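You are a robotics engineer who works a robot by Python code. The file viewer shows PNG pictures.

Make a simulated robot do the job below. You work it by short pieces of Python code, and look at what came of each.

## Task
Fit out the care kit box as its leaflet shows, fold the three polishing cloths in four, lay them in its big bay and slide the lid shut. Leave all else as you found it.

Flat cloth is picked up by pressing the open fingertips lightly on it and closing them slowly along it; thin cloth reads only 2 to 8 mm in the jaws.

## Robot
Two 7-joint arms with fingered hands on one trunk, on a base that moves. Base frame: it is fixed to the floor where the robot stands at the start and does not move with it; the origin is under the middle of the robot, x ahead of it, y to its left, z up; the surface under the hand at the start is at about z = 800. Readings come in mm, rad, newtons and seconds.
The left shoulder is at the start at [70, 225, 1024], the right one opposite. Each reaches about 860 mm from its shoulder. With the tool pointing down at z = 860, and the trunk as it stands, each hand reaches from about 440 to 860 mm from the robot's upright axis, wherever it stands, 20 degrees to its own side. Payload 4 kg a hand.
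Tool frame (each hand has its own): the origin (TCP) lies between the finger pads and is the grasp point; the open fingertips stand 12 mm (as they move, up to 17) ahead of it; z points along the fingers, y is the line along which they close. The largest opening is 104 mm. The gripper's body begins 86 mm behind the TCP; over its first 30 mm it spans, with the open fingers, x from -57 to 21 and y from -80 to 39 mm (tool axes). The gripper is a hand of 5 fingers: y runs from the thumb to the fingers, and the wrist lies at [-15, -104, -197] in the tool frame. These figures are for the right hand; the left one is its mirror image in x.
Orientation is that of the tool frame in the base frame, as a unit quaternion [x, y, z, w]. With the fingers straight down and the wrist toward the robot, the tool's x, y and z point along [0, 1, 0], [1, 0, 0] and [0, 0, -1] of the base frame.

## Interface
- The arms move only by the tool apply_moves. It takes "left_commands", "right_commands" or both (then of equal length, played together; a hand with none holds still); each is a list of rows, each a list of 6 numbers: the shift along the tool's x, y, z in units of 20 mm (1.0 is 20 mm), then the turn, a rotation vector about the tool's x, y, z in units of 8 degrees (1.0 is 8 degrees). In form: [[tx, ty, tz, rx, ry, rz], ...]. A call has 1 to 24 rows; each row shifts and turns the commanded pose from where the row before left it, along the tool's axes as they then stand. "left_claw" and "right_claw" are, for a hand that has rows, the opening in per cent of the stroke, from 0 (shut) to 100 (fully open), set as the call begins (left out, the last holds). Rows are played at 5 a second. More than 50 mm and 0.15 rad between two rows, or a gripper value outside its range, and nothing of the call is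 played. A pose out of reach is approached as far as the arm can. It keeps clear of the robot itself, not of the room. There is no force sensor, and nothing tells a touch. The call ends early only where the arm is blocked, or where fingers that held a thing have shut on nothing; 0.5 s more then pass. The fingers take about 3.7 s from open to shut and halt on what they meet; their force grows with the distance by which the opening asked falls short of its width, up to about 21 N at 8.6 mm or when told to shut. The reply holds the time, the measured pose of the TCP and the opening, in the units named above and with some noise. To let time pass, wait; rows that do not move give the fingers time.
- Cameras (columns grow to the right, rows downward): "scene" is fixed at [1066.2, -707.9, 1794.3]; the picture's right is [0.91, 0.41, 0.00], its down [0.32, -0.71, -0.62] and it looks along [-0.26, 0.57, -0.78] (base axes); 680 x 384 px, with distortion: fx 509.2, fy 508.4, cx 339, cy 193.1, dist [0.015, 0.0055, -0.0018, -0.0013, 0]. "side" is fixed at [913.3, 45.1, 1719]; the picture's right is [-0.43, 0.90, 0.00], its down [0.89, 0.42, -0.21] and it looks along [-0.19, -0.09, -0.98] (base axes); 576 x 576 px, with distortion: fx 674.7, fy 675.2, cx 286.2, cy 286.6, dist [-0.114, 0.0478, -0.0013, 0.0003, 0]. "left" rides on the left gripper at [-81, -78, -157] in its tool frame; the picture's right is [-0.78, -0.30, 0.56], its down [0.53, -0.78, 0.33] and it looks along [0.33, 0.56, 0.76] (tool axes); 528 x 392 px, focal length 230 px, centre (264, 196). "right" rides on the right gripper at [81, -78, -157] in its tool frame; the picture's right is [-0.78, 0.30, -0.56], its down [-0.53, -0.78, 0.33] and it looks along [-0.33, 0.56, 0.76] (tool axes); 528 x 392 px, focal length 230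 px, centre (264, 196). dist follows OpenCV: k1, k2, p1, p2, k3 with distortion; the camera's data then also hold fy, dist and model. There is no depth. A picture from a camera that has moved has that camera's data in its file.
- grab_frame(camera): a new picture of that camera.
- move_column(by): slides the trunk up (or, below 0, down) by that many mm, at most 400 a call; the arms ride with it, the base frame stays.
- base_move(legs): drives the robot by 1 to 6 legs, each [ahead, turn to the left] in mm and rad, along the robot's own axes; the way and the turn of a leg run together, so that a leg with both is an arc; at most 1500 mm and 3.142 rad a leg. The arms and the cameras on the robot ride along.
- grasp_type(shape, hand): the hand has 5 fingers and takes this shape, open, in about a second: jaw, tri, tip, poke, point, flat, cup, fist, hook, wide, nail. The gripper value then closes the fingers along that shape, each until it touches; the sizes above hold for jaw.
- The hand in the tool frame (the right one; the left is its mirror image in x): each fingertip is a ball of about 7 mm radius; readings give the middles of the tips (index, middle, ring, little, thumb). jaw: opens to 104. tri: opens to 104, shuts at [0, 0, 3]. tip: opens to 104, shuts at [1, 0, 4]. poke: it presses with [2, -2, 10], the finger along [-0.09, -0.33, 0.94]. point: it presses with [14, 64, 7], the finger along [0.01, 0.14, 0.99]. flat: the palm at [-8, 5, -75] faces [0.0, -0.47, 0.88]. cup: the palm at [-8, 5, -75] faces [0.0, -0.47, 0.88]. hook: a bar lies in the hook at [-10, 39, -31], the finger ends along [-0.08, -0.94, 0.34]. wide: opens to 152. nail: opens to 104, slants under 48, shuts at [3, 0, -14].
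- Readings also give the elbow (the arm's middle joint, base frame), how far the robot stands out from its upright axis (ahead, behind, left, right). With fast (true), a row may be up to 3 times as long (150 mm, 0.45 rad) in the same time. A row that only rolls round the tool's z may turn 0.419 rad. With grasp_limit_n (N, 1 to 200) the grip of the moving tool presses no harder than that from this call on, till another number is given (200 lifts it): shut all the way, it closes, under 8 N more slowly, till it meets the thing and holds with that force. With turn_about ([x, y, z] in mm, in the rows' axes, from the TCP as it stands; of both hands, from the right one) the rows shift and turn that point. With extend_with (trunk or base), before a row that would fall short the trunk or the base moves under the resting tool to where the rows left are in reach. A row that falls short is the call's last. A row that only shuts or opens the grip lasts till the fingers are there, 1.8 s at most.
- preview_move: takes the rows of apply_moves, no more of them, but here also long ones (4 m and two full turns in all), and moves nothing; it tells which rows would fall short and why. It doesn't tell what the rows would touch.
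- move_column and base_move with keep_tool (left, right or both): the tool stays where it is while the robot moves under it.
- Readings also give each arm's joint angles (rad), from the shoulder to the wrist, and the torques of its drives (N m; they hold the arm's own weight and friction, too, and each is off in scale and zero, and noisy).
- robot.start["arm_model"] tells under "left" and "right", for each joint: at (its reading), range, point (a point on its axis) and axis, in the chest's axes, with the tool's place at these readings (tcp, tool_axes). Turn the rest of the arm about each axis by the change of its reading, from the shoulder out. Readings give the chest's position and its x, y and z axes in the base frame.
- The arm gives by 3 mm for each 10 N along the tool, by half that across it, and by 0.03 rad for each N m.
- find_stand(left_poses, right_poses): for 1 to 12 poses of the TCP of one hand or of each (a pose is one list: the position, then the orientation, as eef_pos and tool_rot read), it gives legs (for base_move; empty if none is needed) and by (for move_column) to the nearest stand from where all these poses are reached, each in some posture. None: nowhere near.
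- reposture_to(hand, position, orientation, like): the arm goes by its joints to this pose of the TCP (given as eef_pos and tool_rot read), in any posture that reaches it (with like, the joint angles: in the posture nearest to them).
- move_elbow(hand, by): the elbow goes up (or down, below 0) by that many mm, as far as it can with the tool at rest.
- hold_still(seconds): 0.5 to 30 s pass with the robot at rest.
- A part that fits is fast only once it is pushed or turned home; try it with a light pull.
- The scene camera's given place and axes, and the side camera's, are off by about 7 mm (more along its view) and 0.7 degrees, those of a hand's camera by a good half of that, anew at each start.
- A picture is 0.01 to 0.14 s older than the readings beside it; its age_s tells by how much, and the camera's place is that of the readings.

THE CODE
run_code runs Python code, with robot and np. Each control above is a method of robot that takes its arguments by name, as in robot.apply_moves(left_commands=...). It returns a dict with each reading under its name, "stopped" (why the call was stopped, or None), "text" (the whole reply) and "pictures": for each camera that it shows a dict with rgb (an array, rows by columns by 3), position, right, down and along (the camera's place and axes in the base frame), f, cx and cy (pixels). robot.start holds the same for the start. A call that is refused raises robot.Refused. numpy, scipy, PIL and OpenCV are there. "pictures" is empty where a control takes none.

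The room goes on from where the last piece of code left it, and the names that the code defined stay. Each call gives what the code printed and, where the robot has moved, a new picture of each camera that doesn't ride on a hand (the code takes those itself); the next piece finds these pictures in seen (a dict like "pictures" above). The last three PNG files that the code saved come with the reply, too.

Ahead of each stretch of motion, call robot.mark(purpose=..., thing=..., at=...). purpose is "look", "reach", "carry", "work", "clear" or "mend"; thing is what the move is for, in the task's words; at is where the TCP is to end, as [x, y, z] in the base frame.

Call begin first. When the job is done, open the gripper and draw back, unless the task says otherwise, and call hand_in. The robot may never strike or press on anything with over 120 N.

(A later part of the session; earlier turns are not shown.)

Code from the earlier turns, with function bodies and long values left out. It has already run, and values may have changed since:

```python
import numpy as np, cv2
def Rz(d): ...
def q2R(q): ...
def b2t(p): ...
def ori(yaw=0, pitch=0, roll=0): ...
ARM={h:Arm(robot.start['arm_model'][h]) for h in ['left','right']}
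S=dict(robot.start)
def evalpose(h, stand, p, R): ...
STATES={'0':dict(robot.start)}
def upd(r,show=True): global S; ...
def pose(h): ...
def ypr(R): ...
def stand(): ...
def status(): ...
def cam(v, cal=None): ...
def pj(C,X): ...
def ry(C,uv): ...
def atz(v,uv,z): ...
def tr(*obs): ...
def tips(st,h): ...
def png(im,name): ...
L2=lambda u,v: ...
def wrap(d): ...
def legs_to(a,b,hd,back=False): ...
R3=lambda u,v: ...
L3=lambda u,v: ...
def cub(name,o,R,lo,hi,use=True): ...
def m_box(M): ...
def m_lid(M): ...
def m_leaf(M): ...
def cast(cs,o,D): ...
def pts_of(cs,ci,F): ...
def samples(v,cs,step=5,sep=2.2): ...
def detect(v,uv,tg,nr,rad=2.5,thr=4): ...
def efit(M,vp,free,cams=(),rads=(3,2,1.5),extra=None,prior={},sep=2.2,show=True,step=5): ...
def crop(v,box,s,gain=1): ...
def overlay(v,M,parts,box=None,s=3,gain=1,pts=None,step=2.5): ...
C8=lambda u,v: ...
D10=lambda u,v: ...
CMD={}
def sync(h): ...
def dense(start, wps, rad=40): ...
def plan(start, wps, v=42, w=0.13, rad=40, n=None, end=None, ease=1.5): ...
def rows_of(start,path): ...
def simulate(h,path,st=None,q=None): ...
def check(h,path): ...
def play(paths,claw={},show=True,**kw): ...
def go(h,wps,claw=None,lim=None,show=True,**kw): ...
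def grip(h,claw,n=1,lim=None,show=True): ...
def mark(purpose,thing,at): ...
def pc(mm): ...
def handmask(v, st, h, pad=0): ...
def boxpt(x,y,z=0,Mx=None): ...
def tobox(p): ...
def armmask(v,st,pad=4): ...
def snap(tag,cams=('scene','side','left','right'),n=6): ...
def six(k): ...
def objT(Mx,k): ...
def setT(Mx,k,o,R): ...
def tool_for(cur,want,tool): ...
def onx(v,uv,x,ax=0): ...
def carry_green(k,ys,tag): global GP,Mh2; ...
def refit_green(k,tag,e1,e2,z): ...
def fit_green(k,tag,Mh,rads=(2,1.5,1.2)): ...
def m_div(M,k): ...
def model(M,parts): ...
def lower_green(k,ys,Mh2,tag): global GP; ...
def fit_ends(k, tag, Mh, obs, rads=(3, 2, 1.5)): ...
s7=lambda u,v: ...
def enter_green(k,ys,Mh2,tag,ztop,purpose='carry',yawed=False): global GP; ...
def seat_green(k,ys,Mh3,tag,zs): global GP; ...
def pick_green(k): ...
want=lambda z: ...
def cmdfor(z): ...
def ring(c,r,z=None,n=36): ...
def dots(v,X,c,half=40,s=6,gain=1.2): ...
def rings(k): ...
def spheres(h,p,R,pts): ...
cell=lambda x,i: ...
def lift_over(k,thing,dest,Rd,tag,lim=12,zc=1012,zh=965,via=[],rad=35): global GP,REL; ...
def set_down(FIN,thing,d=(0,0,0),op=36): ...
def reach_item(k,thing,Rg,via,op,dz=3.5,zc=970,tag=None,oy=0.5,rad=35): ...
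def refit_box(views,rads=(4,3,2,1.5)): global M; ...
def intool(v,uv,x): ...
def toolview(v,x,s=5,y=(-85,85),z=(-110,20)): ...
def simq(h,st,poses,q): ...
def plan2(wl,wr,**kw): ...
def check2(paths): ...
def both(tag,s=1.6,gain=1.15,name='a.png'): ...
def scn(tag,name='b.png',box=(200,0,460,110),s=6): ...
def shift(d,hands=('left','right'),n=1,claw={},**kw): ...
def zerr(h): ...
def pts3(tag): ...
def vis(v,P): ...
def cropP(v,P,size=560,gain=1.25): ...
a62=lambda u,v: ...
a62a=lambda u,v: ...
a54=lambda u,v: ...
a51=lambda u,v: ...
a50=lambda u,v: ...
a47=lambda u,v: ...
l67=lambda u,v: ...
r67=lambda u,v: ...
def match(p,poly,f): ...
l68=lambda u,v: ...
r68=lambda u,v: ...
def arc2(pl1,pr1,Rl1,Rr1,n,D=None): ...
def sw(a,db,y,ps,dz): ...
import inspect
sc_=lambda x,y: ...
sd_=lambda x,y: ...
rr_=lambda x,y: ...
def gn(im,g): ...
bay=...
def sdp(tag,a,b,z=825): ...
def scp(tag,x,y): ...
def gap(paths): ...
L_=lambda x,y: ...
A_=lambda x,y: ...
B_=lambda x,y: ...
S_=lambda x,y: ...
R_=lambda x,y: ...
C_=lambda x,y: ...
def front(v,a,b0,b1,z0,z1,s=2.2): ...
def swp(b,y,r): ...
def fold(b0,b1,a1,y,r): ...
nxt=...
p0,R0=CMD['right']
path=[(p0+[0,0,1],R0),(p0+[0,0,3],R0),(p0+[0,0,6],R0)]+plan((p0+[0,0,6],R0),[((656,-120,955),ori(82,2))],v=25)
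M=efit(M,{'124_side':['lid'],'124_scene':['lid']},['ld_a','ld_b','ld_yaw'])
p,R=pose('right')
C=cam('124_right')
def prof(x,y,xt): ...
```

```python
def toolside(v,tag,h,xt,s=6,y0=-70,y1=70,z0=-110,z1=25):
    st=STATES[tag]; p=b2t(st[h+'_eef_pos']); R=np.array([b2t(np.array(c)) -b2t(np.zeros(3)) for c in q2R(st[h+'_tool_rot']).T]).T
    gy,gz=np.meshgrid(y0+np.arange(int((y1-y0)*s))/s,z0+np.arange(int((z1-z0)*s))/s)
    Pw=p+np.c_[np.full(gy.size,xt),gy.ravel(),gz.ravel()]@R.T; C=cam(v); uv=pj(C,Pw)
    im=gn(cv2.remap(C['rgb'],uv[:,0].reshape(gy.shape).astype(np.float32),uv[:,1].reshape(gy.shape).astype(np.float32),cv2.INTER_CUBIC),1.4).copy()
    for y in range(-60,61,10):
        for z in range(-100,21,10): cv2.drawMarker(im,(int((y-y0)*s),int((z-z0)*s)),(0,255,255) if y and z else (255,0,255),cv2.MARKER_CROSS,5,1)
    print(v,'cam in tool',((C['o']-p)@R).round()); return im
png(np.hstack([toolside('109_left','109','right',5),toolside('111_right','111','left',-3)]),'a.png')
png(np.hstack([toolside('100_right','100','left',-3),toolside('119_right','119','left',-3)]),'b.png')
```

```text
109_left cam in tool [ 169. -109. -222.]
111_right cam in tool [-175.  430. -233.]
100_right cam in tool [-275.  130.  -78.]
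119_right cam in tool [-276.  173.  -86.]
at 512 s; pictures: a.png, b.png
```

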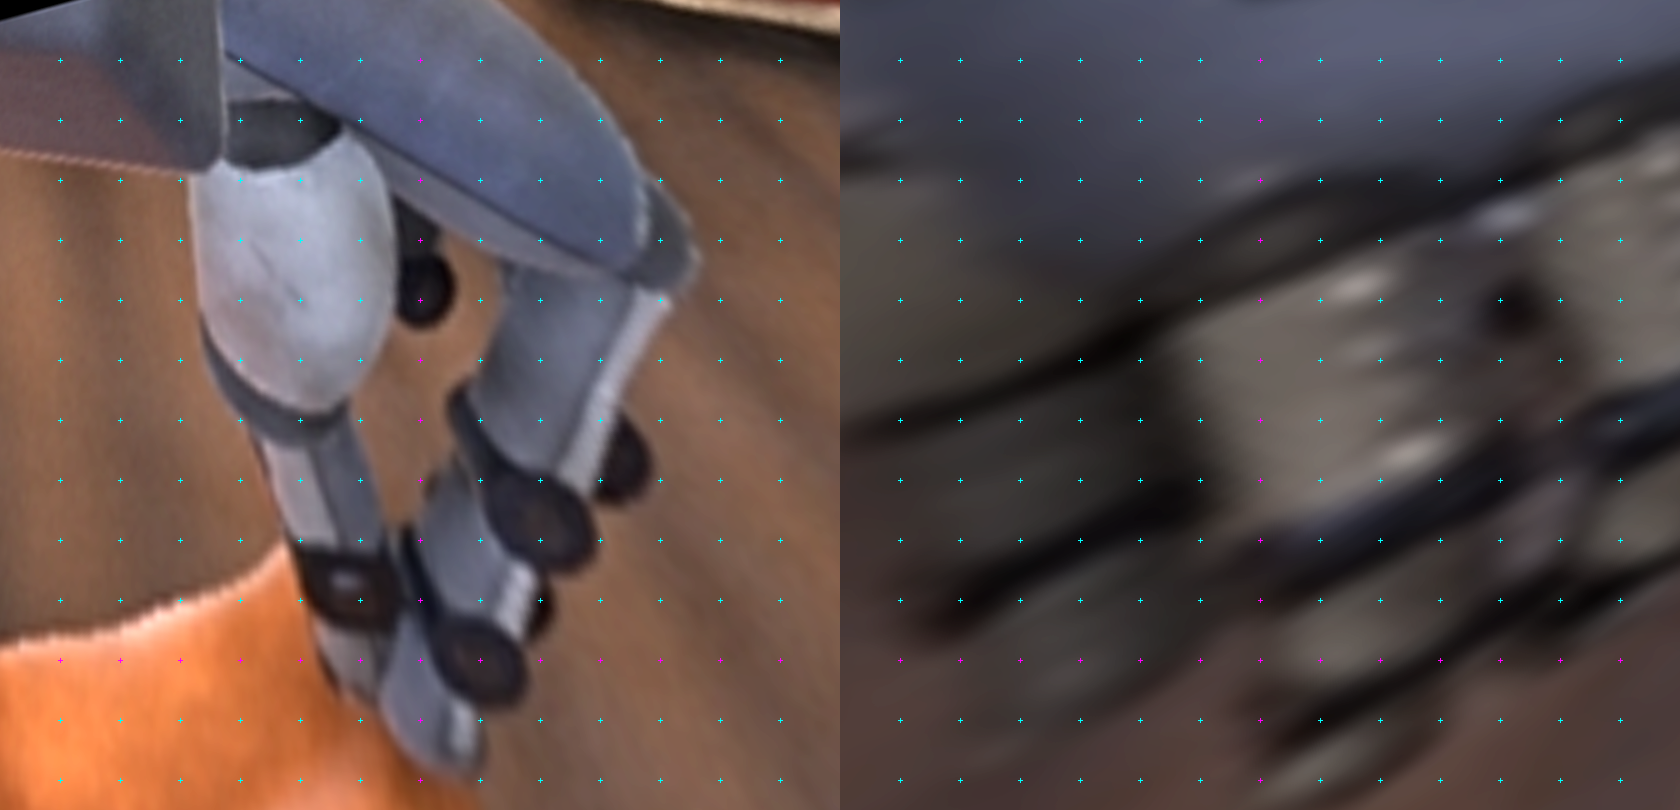

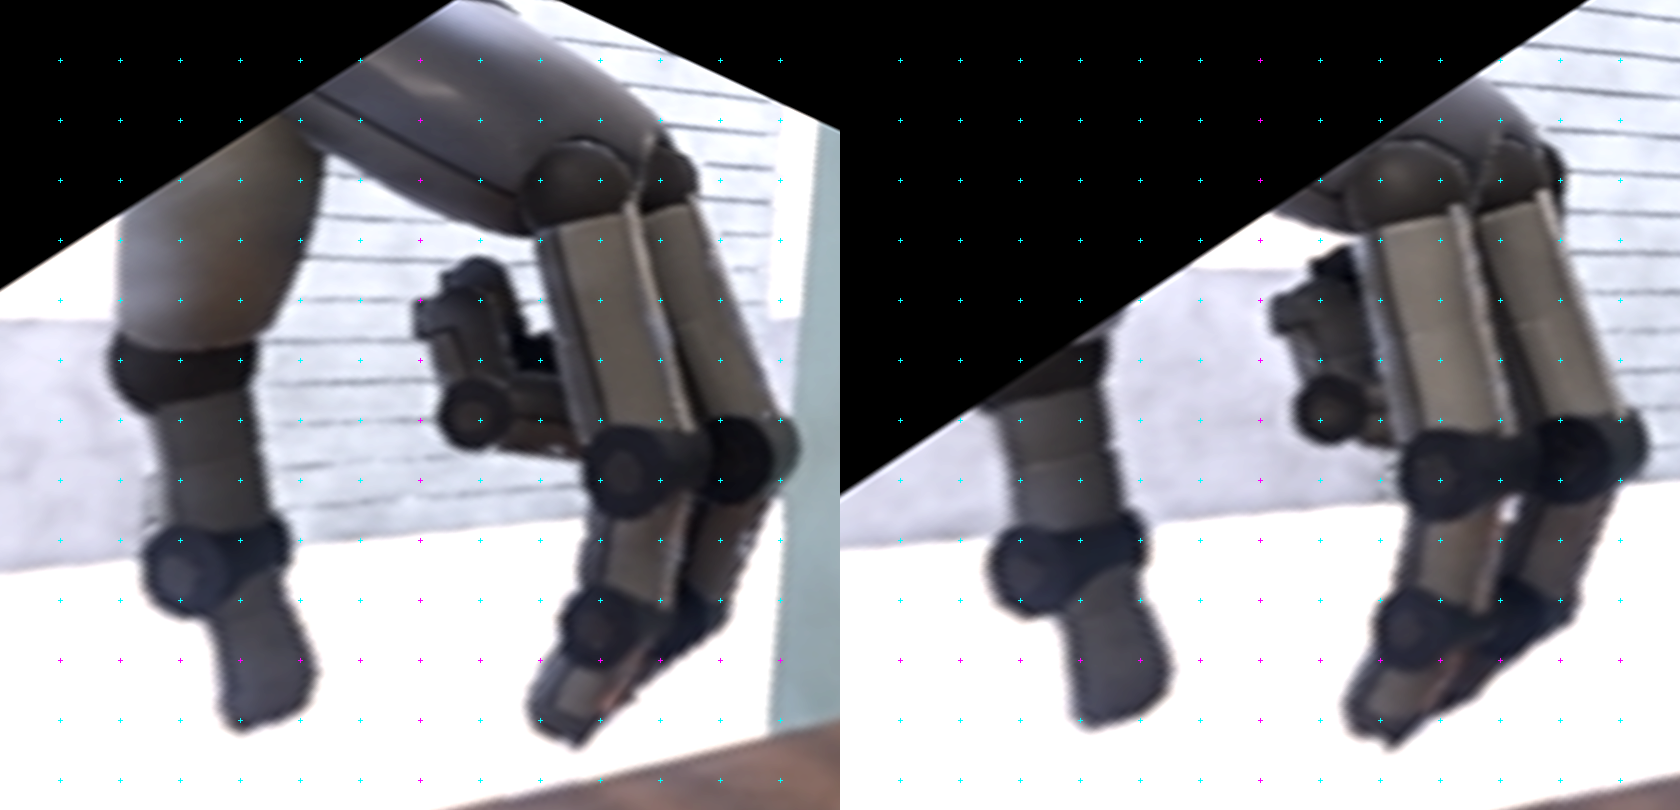

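```python
def lidpath(start,zc=985,pe=-26):
    return [((878,-20,zc-25),ori(90,pe),40),((886,-150,zc),ori(48,pe),80),((892,-330,zc),ori(0,pe),80),((855,-570,zc),ori(-46,pe),80),((740,-750,zc-15),ori(-74,pe),60),((643,-838,zc-50),ori(-90.6,pe))]
for cz in (1220,1290):
  for bb in (-260,-200):
    st=np.array([137,bb,-90,cz]); print('stand',st)
    for nm,p,R in (('grasp',(876,-18,838),ori(90,-18)),('mid',(892,-330,985),ori(0,-26)),('entry',(643,-830,912),ori(-90.6,-26)),('end',(647,-448,912),ori(-90.6,-26))):
        d,res=evalpose('left',st,p,R)
        good=[r for r in res if r[1]>30]
        print('  ',nm,'reach %.0f'%d,len(res),'swivel range',[round(r[0]) for r in (good[:1]+good[-1:])],'clear',[round(r[1]) for r in (good[:1]+good[-1:])], good[len(good)//2][3].round(2).tolist() if good else None)
print(ARM['left'].rng.round(2).tolist())
```

```text
stand [ 137 -260  -90 1220]
   grasp reach 592 6 swivel range [95, 148] clear [60, 108] [1.57, 2.42, -2.27, 0.92, 1.67, -1.04, 1.7]
   mid reach 523 16 swivel range [42, 168] clear [33, 134] [1.25, 2.25, -1.62, 1.36, 1.71, -1.17, 0.69]
   entry reach 581 33 swivel range [-150, 129] clear [134, 116] [0.95, 0.88, -0.64, 1.0, 1.04, -1.51, -0.11]
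   end reach 331 19 swivel range [80, 166] clear [54, 76] [0.52, 2.19, -1.38, 2.18, 1.69, -0.49, -0.02]
stand [ 137 -200  -90 1220]
   grasp reach 566 8 swivel range [95, 166] clear [74, 119] [1.4, 2.33, -2.32, 1.1, 1.77, -0.96, 1.89]
   mid reach 525 17 swivel range [40, 168] clear [35, 134] [1.16, 2.13, -1.55, 1.35, 1.72, -1.17, 0.8]
   entry reach 633 30 swivel range [-140, 137] clear [97, 97] [1.2, 0.6, -0.48, 0.45, 0.73, -1.44, -0.36]
   end reach 356 22 swivel range [71, 167] clear [40, 76] [0.63, 2.03, -1.27, 2.09, 1.62, -0.7, 0.11]
stand [ 137 -260  -90 1290]
   grasp reach 615 26 swivel range [-119, 124] clear [139, 132] [2.69, 2.4, -0.79, 0.7, -0.4, -1.38, 1.06]
   mid reach 529 17 swivel range [21, 165] clear [48, 195] [1.59, 2.23, -1.83, 1.33, 1.49, -1.18, 0.71]
   entry reach 596 32 swivel range [-144, 136] clear [167, 172] [0.83, 0.78, -0.5, 0.88, 0.91, -1.41, -0.2]
   end reach 356 29 swivel range [68, 172] clear [52, 76] [-0.1, 2.08, -1.14, 2.09, 1.23, -0.1, 0.54]
stand [ 137 -200  -90 1290]
   grasp reach 590 6 swivel range [80, 135] clear [98, 154] [1.84, 2.41, -2.28, 0.93, 1.36, -1.1, 1.87]
   mid reach 531 18 swivel range [28, 170] clear [59, 195] [1.34, 2.07, -1.79, 1.32, 1.65, -1.06, 0.82]
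   entry reach 646 0 swivel range [] clear [] None
   end reach 379 25 swivel range [56, 169] clear [34, 76] [0.51, 1.89, -1.33, 2.0, 1.44, -0.55, 0.23]
[[-1.15, 2.97], [-0.4, 2.57], [-2.57, 2.57], [0.03, 2.51], [-2.86, 2.86], [-2.01, 2.01], [-3.0, 3.0]]
at 512 s; pictures: none, as the robot has not moved
```

```python
def sh(st,h='left'):
    return Rz(st[2])[:2,:2]@np.array([70,225 if h=='left' else -225])+st[:2]
for hd,bb,cz in ((-65,-365,1290),(-65,-365,1230),(-55,-410,1230),(-75,-325,1230)):
    st=np.array([137,bb,hd,cz],float); print('stand',st,'shoulder',sh(st).round())
    for nm,p,R in (('grasp',(876,-18,838),ori(90,-18)),('mid',(892,-330,985),ori(0,-26)),('entry',(643,-830,912),ori(-90.6,-26)),('end',(647,-448,912),ori(-90.6,-26))):
        d,res=evalpose('left',st,p,R)
        good=[r for r in res if r[1]>30]
        near=min(good,key=lambda r:abs(r[0]-105)) if good else None
        print('  ',nm,'reach %.0f'%d,len(res),'swivel',[round(r[0]) for r in (good[:1]+good[-1:])],'at',round(near[0]) if good else None,round(near[1]) if good else None, near[3].round(2).tolist() if good else None)
print(ARM['left'].pt.round(), ARM['left'].at)
```

```text
stand [ 137. -365.  -65. 1290.] shoulder [ 371. -333.]
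   grasp reach 609 9 swivel [23, 113] at 102 110 [2.17, 2.1, -2.44, 0.76, 1.24, -1.13, 1.64]
   mid reach 521 21 swivel [48, 170] at 104 173 [1.46, 1.81, -1.76, 1.37, 1.52, -1.14, 0.73]
   entry reach 589 31 swivel [-135, 137] at 104 149 [1.42, 0.53, -1.83, 0.94, 1.67, -1.03, -0.04]
   end reach 347 31 swivel [100, 174] at 104 76 [1.87, 1.76, -2.38, 2.12, 1.23, -0.98, 0.01]
stand [ 137. -365.  -65. 1230.] shoulder [ 371. -333.]
   grasp reach 589 20 swivel [-179, 177] at 110 85 [1.81, 2.09, -2.22, 0.94, 1.38, -1.17, 1.7]
   mid reach 515 19 swivel [50, 164] at 104 122 [1.14, 1.85, -1.37, 1.4, 1.6, -1.23, 0.71]
   entry reach 576 24 swivel [-68, 135] at 102 104 [1.52, 0.58, -1.81, 1.04, 1.67, -1.13, -0.0]
   end reach 325 23 swivel [81, 168] at 105 76 [1.27, 1.79, -1.66, 2.21, 1.39, -1.03, -0.0]
stand [ 137. -410.  -55. 1230.] shoulder [ 361. -338.]
   grasp reach 599 23 swivel [-178, 177] at 101 72 [2.13, 1.94, -2.39, 0.86, 1.26, -1.23, 1.64]
   mid reach 524 21 swivel [81, 168] at 103 123 [0.57, 1.7, -0.79, 1.35, 1.6, -1.24, 0.68]
   entry reach 576 20 swivel [50, 137] at 103 104 [1.53, 0.43, -1.83, 1.03, 1.68, -1.12, -0.02]
   end reach 332 24 swivel [96, 167] at 105 76 [0.57, 1.65, -0.96, 2.18, 1.41, -1.03, -0.04]
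stand [ 137. -325.  -75. 1230.] shoulder [ 372. -334.]
   grasp reach 588 17 swivel [70, 165] at 103 78 [1.82, 2.29, -2.1, 0.95, 1.28, -1.22, 1.69]
   mid reach 513 18 swivel [41, 165] at 106 124 [1.25, 2.02, -1.52, 1.41, 1.62, -1.21, 0.72]
   entry reach 574 32 swivel [-140, 133] at 102 103 [1.5, 0.76, -1.78, 1.05, 1.66, -1.13, 0.01]
   end reach 323 24 swivel [69, 168] at 107 76 [1.31, 1.95, -1.73, 2.21, 1.4, -1.0, 0.01]
[[ 70. 155.   0.]
 [ 70. 225.   0.]
 [128. 305.   2.]
 [277. 482.  15.]
 [337. 419.  68.]
 [431. 261. 171.]
 [464. 261. 127.]] [ 1.6  0.9 -1.   1.9  1.2 -1.7  0.9]
at 512 s; pictures: none, as the robot has not moved
```

```python
pl=plan(CMD['left'],[((790,560,1005),ori(15,-12))],v=30,w=0.14)
pr=plan(CMD['right'],[((650,-110,1000),ori(76,4),30),((560,20,1015),ori(45,15))],v=30,w=0.14,n=len(pl))
paths={'left':pl,'right':pr}; print(gap(paths))
mark("clear","orange polishing cloth",(560,20,1015))
if check2(paths):
    play(paths,{'left':pc(36),'right':pc(36)})
    snap('125',['side','scene'])
    png(np.hstack([crop('125_side',(330,180,500,350),5,1.15),crop('125_scene',(275,90,375,175),10,1.25)]),'a.png')
```

```text
[342, 342, 342, 342, 342, 342, 342, 342, 342, 342]
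sim left rows 10 ikerr 0.000 leaflet 678 swivel 112..116 (end 116) reach 535 limit 0.39 q [1.75, 0.6, -2.13, 1.29, 1.45, -0.92, 1.02]
sim right rows 10 ikerr 0.000 leaflet 84 swivel 97..104 (end 104) reach 545 limit 0.28 q [1.12, 1.63, -1.56, 2.23, 1.55, -0.32, -0.29]
preview: ['every row is in reach']
t 514.8 stand [ 137.   285.8    2.1 1290.8]
  left [ 789.   560.3 1005.1] [ 14.9 -11.8  -0.3] err [-1.   0.3  0.1] [-0.2 -0.3 -0.1] w 35.9 elb [ 469.8  699.2 1328. ] q [1.74, 0.62, -2.1, 1.31, 1.43, -0.92, 1.03]
  right [ 560.4   19.7 1016.9] [45.  14.8  0.2] err [ 0.4 -0.3  1.9] [0.  0.3 0.1] w 37.1 elb [ 227.9 -267.1 1292. ] q [1.09, 1.63, -1.52, 2.23, 1.57, -0.33, -0.3]
at 515 s; pictures: scene, side, a.png
```

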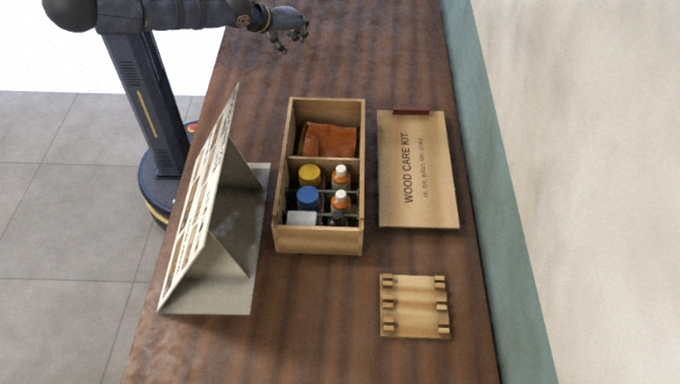

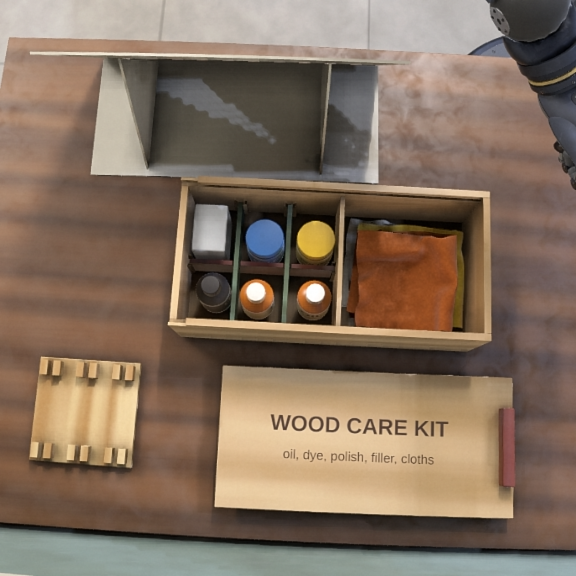

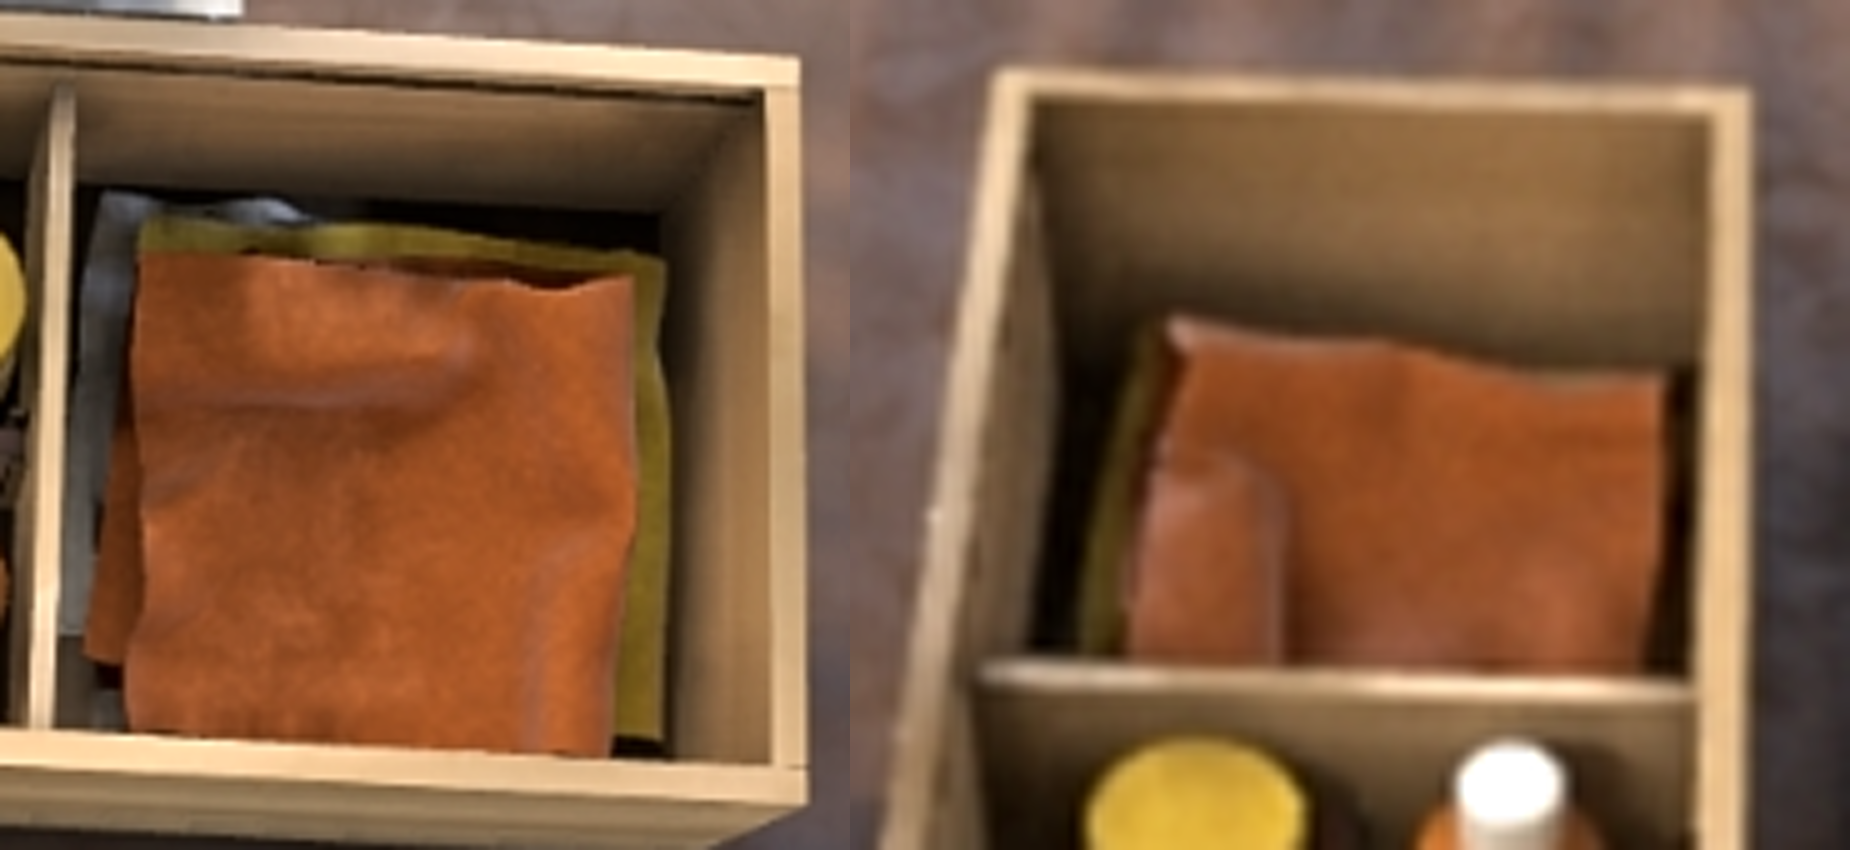

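```python
print('stack top',tr(('125_side',(330+632/5-.5,180+277/5-.5)),('125_scene',(275+325/10-.5,90+318/10-.5))))
mark("reach","lid",(876,-18,838))
r=upd(robot.base_move(legs=[[-255,0]]),False); print(r.get('stopped'),stand())
s=stand(); br=np.degrees(np.arctan2(-350-s[1],137-s[0])); print(br)
r=upd(robot.base_move(legs=[[0,float(np.radians(br-s[2]))]],keep_tool='left'),False); print(r['text'][:300])
sync('left');sync('right');status()
```

```text
stack top (array([599.1, -91. , 855.7]), [0.9, 0.9])
None [-114.8  277.3    1.7 1290.8]
-68.12693477604198
cut short leg 1
t: 525.4
left_eef_pos: [268.2, 727.3, 1004.4]
left_tool_rot: [0.431, 0.896, -0.093, -0.043]
left_grip_width: 35.9
left_shape: tri
left_fingertips: [[-8.3, 24.2, 4.3], [9.1, 25.5, 3.6], [24.3, -6.7, -55.6], [36.3, -8.0, -62.1], [0.5, -26.2, 3.5]]
left_joint angles: [1.944, 2.396, -1.829, 1.829, 1.03,
t 525.4 stand [-117.9  277.4  -53.4 1290.9]
  left [ 527.1  568.4 1004.4] [ 16.  -11.8  -0.2] w 35.9 tri elb [ 169.4  667.1 1202. ] q [1.94, 2.4, -1.83, 1.83, 1.03, -1.3, 0.7]
  right [ -97.1 -222.4 1016.6] [-10.5  14.8   0.1] w 37.1 tri elb [-521.7 -111.  1292. ] q [1.08, 1.63, -1.5, 2.23, 1.57, -0.33, -0.3]
at 525 s; pictures: scene, side
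```

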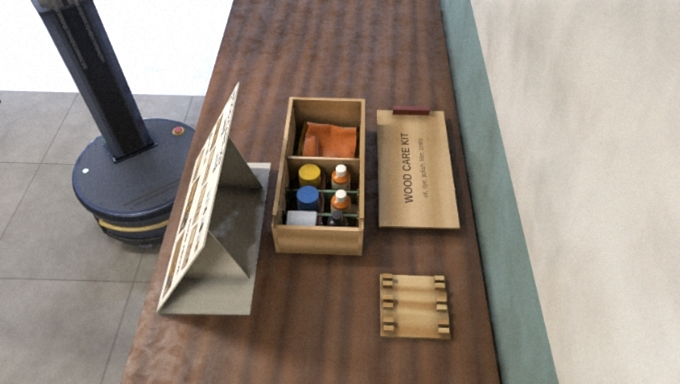

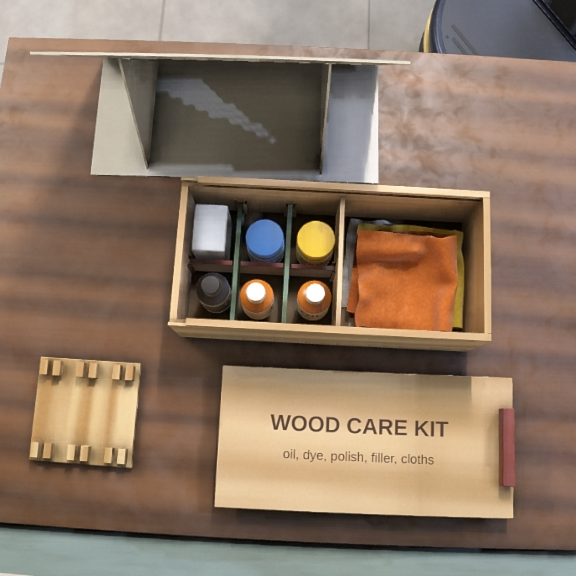

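```python
lg=legs_to(135,-348,-68); print(lg)
r=upd(robot.base_move(legs=lg[:2]),False); print(r.get('stopped'),r['text'][:60])
sync('left');sync('right');status()
```

```text
[[0, -0.25380766015844053], [674.6409856623253, 0], [0, -0.0003475555253267326]]
None t: 530.2
left_eef_pos: [857.9, 108.9, 1004.5]
left_tool_rot:
t 530.2 stand [ 136.7 -350.8  -67.8 1290.9]
  left [ 833.9 -229.1 1004.5] [  1.7 -11.7  -0.3] w 35.9 tri elb [ 511.9  -45.2 1203. ] q [1.94, 2.4, -1.83, 1.83, 1.03, -1.29, 0.7]
  right [  32.9 -840.4 1017.1] [-24.8  14.9   0.2] w 37.1 tri elb [-350.5 -628.6 1292. ] q [1.08, 1.63, -1.5, 2.23, 1.57, -0.33, -0.3]
at 530 s; pictures: scene, side
```

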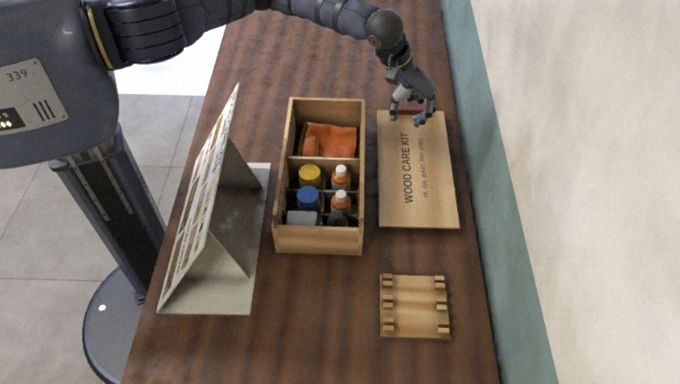

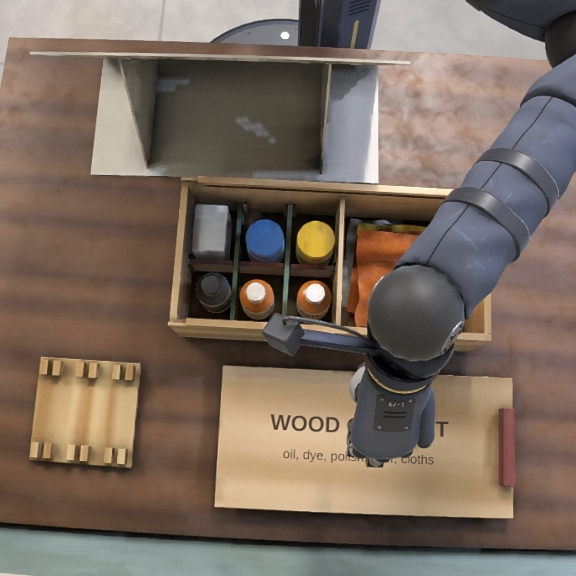

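```python
import inspect
status()
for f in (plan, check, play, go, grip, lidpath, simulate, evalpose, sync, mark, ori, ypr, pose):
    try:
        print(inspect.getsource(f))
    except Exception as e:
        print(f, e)
```

```text
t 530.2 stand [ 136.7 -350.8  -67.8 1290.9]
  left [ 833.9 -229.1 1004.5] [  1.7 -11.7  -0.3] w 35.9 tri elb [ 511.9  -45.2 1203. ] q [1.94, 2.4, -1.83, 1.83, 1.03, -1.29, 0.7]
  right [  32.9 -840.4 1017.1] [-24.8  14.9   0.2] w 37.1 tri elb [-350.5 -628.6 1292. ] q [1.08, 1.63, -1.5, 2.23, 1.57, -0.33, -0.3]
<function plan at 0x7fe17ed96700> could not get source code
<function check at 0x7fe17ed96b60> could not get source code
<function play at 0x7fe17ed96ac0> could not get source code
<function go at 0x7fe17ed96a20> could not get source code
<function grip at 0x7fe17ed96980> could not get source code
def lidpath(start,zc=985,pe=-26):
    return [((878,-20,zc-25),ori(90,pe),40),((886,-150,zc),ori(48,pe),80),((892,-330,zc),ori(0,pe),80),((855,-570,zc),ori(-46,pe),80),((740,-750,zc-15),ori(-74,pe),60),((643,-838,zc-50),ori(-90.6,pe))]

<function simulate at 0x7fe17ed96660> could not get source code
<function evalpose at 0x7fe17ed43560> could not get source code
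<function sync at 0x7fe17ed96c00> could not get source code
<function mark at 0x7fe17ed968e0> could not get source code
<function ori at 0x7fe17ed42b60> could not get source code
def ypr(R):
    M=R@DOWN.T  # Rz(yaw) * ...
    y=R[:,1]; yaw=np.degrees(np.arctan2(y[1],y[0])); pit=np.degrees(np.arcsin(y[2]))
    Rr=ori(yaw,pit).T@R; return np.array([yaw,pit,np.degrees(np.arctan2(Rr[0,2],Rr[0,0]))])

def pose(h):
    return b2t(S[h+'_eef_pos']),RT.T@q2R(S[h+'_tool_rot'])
at 530 s; pictures: none, as the robot has not moved
```

```python
import glob,os
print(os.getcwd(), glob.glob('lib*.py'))
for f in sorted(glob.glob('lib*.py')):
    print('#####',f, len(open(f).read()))
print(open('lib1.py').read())
snap('126')
png(overlay('126_side',M,['box','lid'],s=1.8),'a.png')
png(overlay('126_scene',M,['box','lid'],s=2),'b.png')
```

```text
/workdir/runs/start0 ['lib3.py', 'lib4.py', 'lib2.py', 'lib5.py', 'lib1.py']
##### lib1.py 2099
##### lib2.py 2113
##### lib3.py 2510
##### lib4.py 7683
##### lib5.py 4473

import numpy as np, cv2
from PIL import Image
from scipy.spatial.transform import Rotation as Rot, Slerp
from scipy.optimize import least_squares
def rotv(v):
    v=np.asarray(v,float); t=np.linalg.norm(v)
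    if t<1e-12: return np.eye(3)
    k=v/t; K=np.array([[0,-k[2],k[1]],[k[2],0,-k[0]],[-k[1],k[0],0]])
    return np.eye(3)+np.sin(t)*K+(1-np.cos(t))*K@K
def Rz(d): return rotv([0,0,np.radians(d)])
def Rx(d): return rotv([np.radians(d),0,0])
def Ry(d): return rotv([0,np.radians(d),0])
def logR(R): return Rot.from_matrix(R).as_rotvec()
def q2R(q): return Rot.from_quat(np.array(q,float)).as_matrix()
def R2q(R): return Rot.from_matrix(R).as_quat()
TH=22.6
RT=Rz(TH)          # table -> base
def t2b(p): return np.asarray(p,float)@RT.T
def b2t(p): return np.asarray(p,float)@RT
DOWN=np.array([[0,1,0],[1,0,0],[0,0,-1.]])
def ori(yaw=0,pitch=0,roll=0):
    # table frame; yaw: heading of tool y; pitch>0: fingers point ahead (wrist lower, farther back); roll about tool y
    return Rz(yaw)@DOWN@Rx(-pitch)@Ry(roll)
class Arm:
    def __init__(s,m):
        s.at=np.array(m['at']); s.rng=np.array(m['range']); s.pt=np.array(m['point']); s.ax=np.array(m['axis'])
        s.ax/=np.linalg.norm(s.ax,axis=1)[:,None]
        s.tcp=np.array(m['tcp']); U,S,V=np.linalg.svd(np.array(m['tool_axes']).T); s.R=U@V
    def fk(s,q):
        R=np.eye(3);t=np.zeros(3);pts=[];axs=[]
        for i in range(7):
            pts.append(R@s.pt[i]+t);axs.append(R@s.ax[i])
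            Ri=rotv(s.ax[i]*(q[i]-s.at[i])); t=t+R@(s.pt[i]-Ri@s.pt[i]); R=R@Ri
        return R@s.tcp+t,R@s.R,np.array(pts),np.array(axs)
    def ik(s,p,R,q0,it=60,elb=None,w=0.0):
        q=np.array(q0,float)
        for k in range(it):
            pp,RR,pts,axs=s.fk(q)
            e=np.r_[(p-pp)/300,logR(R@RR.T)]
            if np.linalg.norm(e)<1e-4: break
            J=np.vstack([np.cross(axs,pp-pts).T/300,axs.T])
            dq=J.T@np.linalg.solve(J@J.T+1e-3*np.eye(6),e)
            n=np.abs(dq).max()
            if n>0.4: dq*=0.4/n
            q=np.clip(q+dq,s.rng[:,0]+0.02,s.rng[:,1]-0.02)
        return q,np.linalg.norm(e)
at 530 s; pictures: a.png, b.png
```

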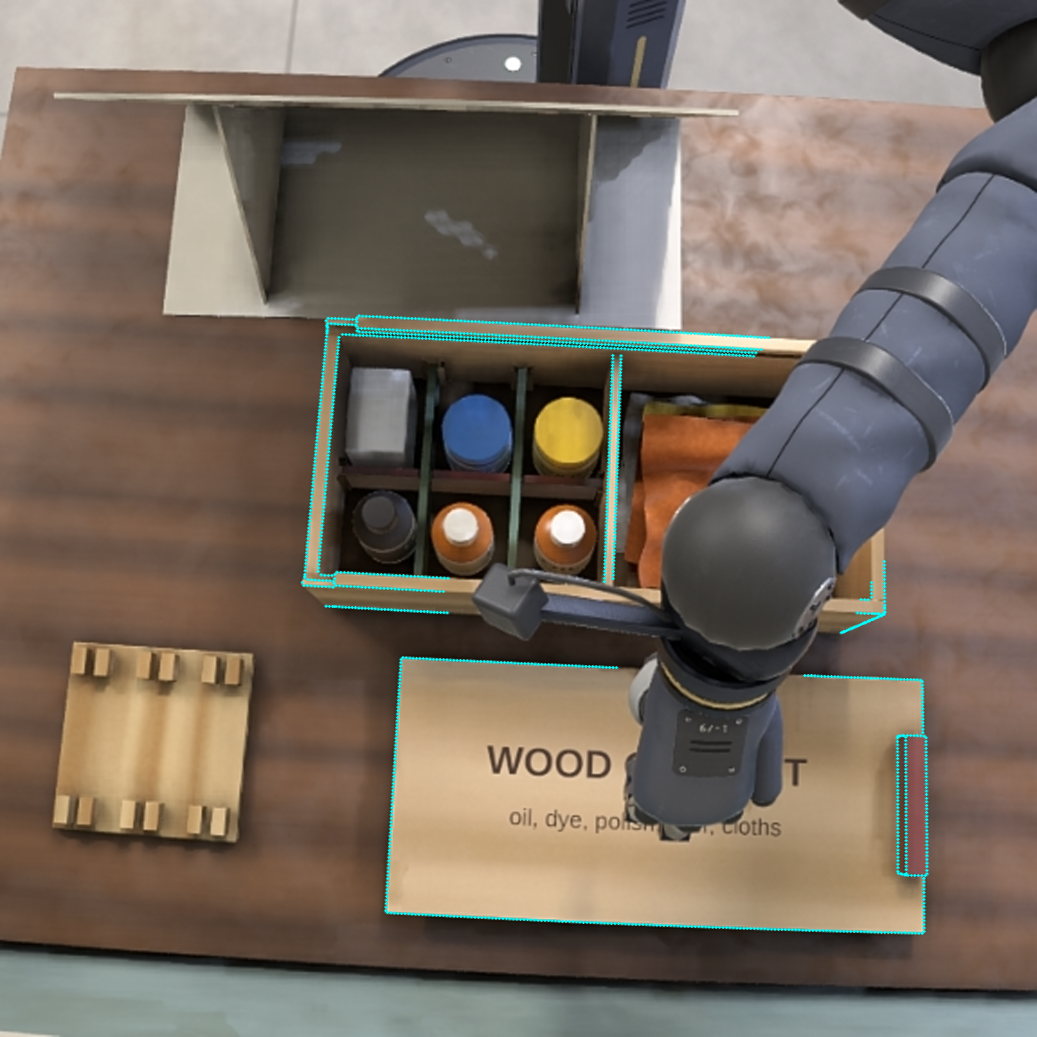

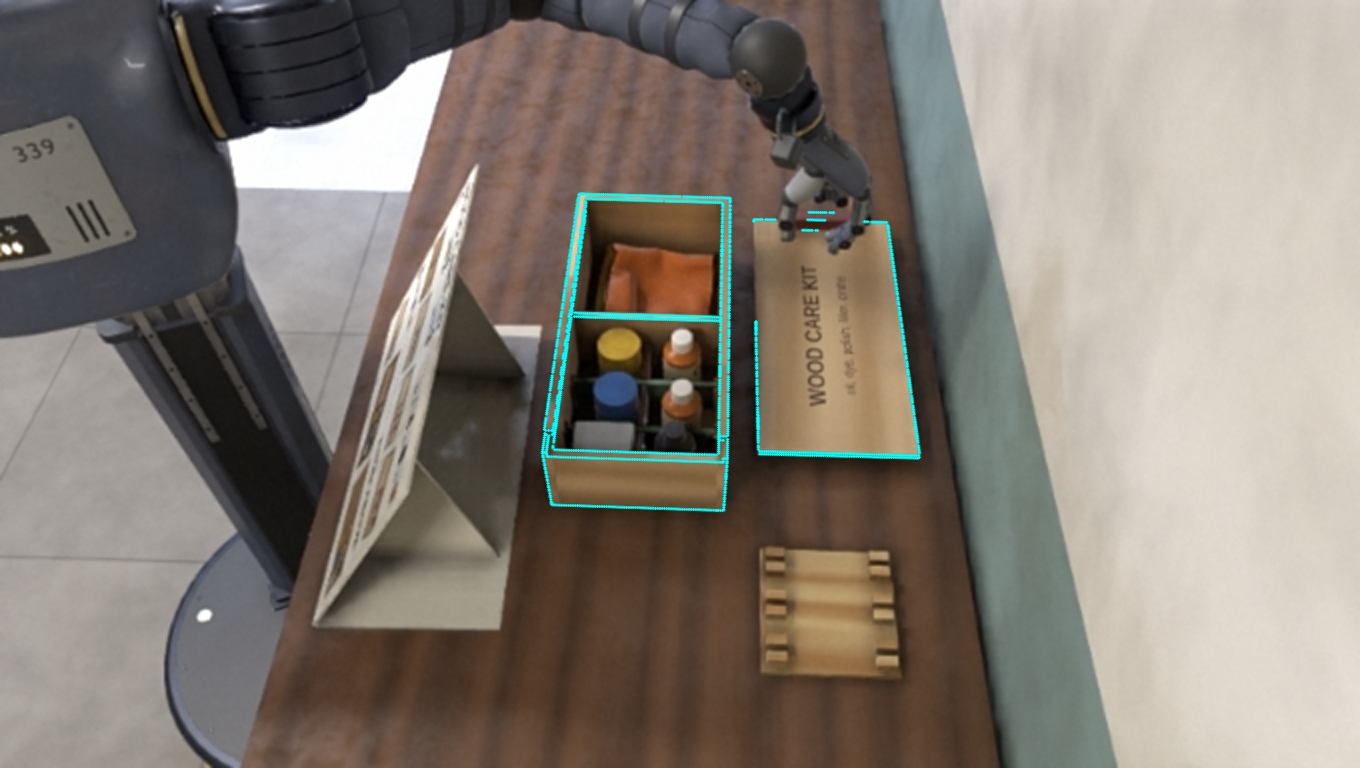

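```python
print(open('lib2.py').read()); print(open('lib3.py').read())
G=np.array([875.8,-18.0,837.6]);RG=ori(89.8,-18)
pa=plan(CMD['left'],[((872,-40,935),ori(85,-18),60),(G+[0,0,40],RG)],v=40,w=0.13)
check('left',pa)
full=[(p,R) for p,R in pa[3::4]]+[pa[-1],(G,RG)]+plan((G,RG),lidpath(None),n=14)+[((645,-650,912),ori(-90.6,-24)),((647,-448,912),ori(-90.6,-24))]
print(len(full))
r=robot.preview_move(left_commands=rows_of(CMD['left'],full)); print(r['text'][:1500])
```

```text
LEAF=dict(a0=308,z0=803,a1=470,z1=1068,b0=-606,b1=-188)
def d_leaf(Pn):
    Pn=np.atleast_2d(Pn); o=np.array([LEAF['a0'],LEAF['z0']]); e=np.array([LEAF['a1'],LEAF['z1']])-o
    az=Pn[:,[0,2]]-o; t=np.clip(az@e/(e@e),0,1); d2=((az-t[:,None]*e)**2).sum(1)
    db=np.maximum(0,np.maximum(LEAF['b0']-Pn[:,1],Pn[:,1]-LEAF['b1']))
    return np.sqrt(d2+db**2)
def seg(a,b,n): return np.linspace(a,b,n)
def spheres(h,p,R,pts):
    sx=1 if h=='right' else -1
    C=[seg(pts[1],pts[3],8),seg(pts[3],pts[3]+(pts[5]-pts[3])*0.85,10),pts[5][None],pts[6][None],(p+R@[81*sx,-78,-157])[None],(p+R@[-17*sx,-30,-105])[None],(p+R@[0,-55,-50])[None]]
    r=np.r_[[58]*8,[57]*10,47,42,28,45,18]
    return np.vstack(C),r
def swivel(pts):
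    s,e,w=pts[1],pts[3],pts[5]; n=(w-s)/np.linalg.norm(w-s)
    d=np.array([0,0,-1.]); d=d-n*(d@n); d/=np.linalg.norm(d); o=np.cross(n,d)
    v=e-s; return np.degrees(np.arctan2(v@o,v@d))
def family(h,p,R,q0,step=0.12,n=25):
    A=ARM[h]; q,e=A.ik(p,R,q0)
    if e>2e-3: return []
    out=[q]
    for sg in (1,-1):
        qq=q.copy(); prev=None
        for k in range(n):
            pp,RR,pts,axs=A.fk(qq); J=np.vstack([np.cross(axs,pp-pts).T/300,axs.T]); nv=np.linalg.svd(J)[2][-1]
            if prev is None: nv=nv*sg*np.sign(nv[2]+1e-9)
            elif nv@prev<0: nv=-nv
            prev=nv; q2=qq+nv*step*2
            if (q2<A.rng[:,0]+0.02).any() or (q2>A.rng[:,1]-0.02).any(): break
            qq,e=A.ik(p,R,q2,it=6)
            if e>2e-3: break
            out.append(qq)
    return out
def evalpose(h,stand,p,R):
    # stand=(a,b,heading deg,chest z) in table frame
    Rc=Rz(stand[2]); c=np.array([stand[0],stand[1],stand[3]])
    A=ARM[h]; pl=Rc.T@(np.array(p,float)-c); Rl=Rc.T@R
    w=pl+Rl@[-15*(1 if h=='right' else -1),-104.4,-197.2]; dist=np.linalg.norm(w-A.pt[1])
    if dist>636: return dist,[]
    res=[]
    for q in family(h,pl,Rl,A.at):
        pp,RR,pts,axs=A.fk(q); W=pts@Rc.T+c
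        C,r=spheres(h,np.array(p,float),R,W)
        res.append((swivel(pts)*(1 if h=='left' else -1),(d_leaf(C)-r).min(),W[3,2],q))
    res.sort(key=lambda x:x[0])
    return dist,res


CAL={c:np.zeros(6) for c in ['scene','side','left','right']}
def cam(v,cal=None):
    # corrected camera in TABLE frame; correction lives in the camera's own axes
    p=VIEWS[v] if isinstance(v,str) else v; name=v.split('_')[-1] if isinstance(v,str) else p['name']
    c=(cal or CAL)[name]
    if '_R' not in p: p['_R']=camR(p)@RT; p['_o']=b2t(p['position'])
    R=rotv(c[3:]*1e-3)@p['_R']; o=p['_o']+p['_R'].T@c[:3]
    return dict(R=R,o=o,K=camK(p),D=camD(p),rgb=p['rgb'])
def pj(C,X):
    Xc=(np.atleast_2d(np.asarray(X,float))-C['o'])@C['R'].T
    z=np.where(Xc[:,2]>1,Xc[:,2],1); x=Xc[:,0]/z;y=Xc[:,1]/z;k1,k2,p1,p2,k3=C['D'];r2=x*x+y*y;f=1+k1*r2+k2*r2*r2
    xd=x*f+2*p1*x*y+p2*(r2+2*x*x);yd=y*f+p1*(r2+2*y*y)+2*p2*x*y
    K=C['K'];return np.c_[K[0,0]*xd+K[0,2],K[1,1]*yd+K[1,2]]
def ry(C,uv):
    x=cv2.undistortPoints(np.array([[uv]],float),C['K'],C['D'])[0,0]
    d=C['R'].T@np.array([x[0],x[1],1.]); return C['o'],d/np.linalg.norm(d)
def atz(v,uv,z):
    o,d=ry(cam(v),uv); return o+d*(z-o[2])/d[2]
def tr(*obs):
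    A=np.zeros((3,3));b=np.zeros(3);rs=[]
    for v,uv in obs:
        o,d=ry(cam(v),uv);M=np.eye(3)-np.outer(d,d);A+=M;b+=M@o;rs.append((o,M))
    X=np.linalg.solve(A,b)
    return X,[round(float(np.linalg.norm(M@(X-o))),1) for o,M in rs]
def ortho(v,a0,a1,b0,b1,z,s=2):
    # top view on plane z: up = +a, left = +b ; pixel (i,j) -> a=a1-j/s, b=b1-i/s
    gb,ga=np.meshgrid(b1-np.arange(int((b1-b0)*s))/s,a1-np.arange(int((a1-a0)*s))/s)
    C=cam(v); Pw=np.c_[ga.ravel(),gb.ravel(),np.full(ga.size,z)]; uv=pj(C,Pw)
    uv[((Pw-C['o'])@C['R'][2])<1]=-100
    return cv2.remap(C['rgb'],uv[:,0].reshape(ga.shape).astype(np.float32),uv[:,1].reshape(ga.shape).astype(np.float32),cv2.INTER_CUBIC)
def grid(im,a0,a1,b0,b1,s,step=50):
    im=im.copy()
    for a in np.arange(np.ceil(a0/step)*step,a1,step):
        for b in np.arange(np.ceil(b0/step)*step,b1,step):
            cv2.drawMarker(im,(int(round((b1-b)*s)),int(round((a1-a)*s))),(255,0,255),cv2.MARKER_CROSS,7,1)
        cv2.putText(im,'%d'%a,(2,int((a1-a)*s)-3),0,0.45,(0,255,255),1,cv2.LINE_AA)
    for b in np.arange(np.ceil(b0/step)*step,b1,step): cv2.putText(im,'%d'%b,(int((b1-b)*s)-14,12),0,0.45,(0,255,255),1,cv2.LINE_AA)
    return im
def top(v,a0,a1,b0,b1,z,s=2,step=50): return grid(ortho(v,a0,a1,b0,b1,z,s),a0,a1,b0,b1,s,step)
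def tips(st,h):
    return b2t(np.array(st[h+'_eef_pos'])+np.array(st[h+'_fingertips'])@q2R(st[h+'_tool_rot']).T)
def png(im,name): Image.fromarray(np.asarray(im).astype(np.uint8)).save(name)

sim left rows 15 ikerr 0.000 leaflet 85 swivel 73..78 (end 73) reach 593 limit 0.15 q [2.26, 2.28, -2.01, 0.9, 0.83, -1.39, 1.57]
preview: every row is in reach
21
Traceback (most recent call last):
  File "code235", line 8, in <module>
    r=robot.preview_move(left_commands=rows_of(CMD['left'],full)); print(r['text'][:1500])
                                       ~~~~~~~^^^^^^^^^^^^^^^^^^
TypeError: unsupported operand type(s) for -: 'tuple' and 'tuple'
at 530 s; pictures: scene, side
```

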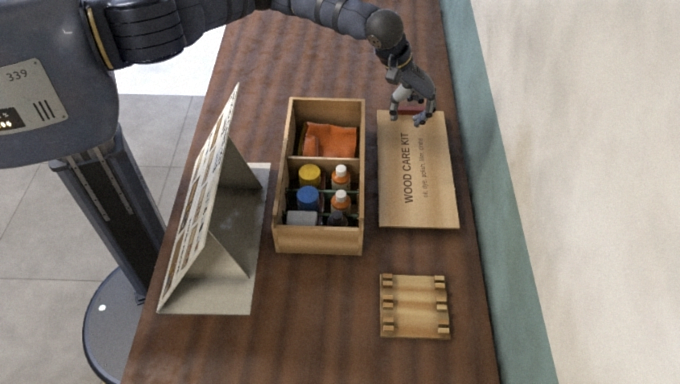

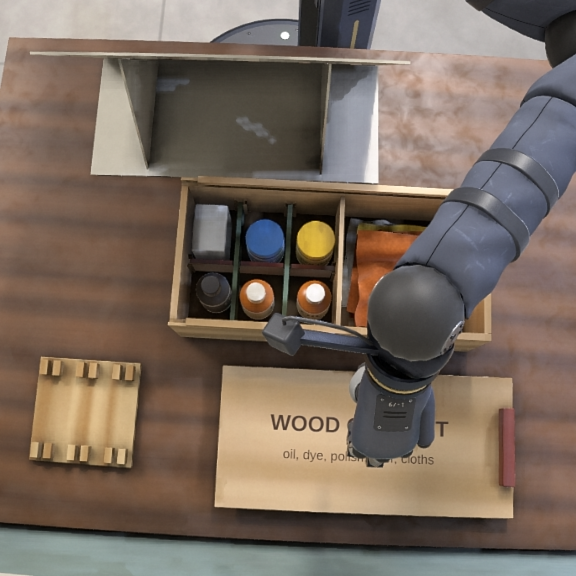

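```python
full=[(np.array(p,float),R) for p,R in full]
r=robot.preview_move(left_commands=rows_of(CMD['left'],full)); print(r['text'][:1500])
q=simulate('left',pa+[(G,RG)])
pl=plan((G,RG),lidpath(None),v=30,w=0.1)
q2=simulate('left',pl,q=q)
q3=simulate('left',plan(pl[-1],[((645,-650,912),ori(-90.6,-24)),((647,-448,912),ori(-90.6,-24))]),q=q2)
print(ARM['left'].rng)
print(S['left_fingertips'])
```

```text
every row is in reach
left fingertips at the last pose, as now bent (base frame): [[770.0, -188.0, 898.0], [786.0, -182.0, 898.0], [799.0, -172.0, 966.0], [810.0, -169.0, 972.0], [760.0, -142.0, 920.0]]
sim left rows 16 ikerr 0.000 leaflet 75 swivel 73..78 (end 73) reach 607 limit 0.15 q [2.36, 2.27, -2.11, 0.78, 0.81, -1.29, 1.54]
sim left rows 41 ikerr 0.000 leaflet 77 swivel 69..126 (end 125) reach 605 limit 0.02 q [1.61, 0.49, -2.24, 0.92, 2.06, -0.91, -0.11]
sim left rows 11 ikerr 0.000 leaflet 75 swivel 98..128 (end 98) reach 581 limit 0.02 q [2.01, 1.89, -2.47, 2.13, 1.2, -1.03, -0.04]
[[-1.2  3. ]
 [-0.4  2.6]
 [-2.6  2.6]
 [ 0.   2.5]
 [-2.9  2.9]
 [-2.   2. ]
 [-3.   3. ]]
[[-7.3, 24.6, 3.0], [9.1, 25.5, 3.6], [24.3, -6.7, -55.6], [36.3, -8.0, -62.1], [0.5, -26.2, 3.5]]
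at 530 s; pictures: scene, side
```

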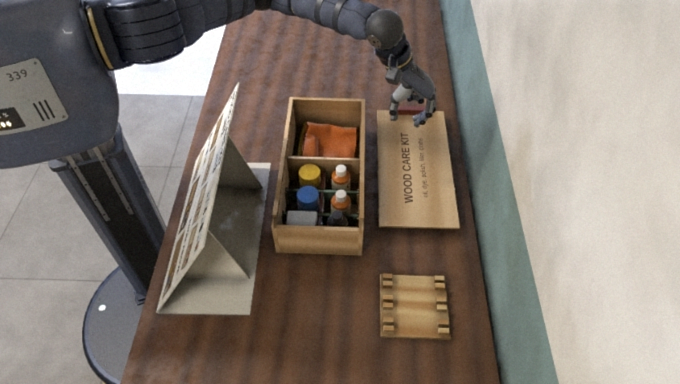

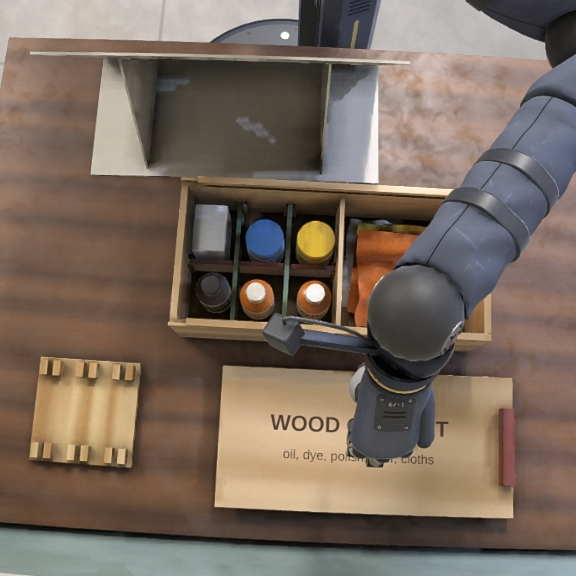

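```python
mark('reach','lid',G)
play({'left':pa},{'left':pc(38)})
snap('127',cams=('scene','side','left'))
T=tips(S,'left');print(T)
png(overlay('127_left',M,['lid','box'],s=2,gain=1.15,pts=T),'a.png')
M1=efit(M,{'127_left':['lid'],'127_side':['lid'],'127_scene':['lid']},['ld_a','ld_b','ld_z','ld_yaw'],rads=(4,3,2))
```

```text
t 533.6 stand [ 137.  -352.2  -67.8 1290.8]
  left [876.2 -19.  877.8] [ 89.6 -17.9  -0.1] err [ 0.4 -1.   0.2] [ 0.1 -0.1 -0.2] w 38.1 elb [ 557.9  -93.6 1158. ] q [2.25, 2.28, -2.01, 0.91, 0.83, -1.39, 1.57]
[[885.    4.7 866.7]
 [866.5   4.7 865.4]
 [851.8  -8.1 932.7]
 [839.8  -7.3 939.3]
 [875.6 -45.6 883.2]]
ld_a 874.95(0.05), ld_b -203.01(0.08), ld_z 827.11(0.18), ld_yaw -0.16(0.03)
{'127_left': (63, 0.5), '127_side': (234, 0.13), '127_scene': (150, 0.13)}
at 534 s; pictures: scene, side, a.png
```

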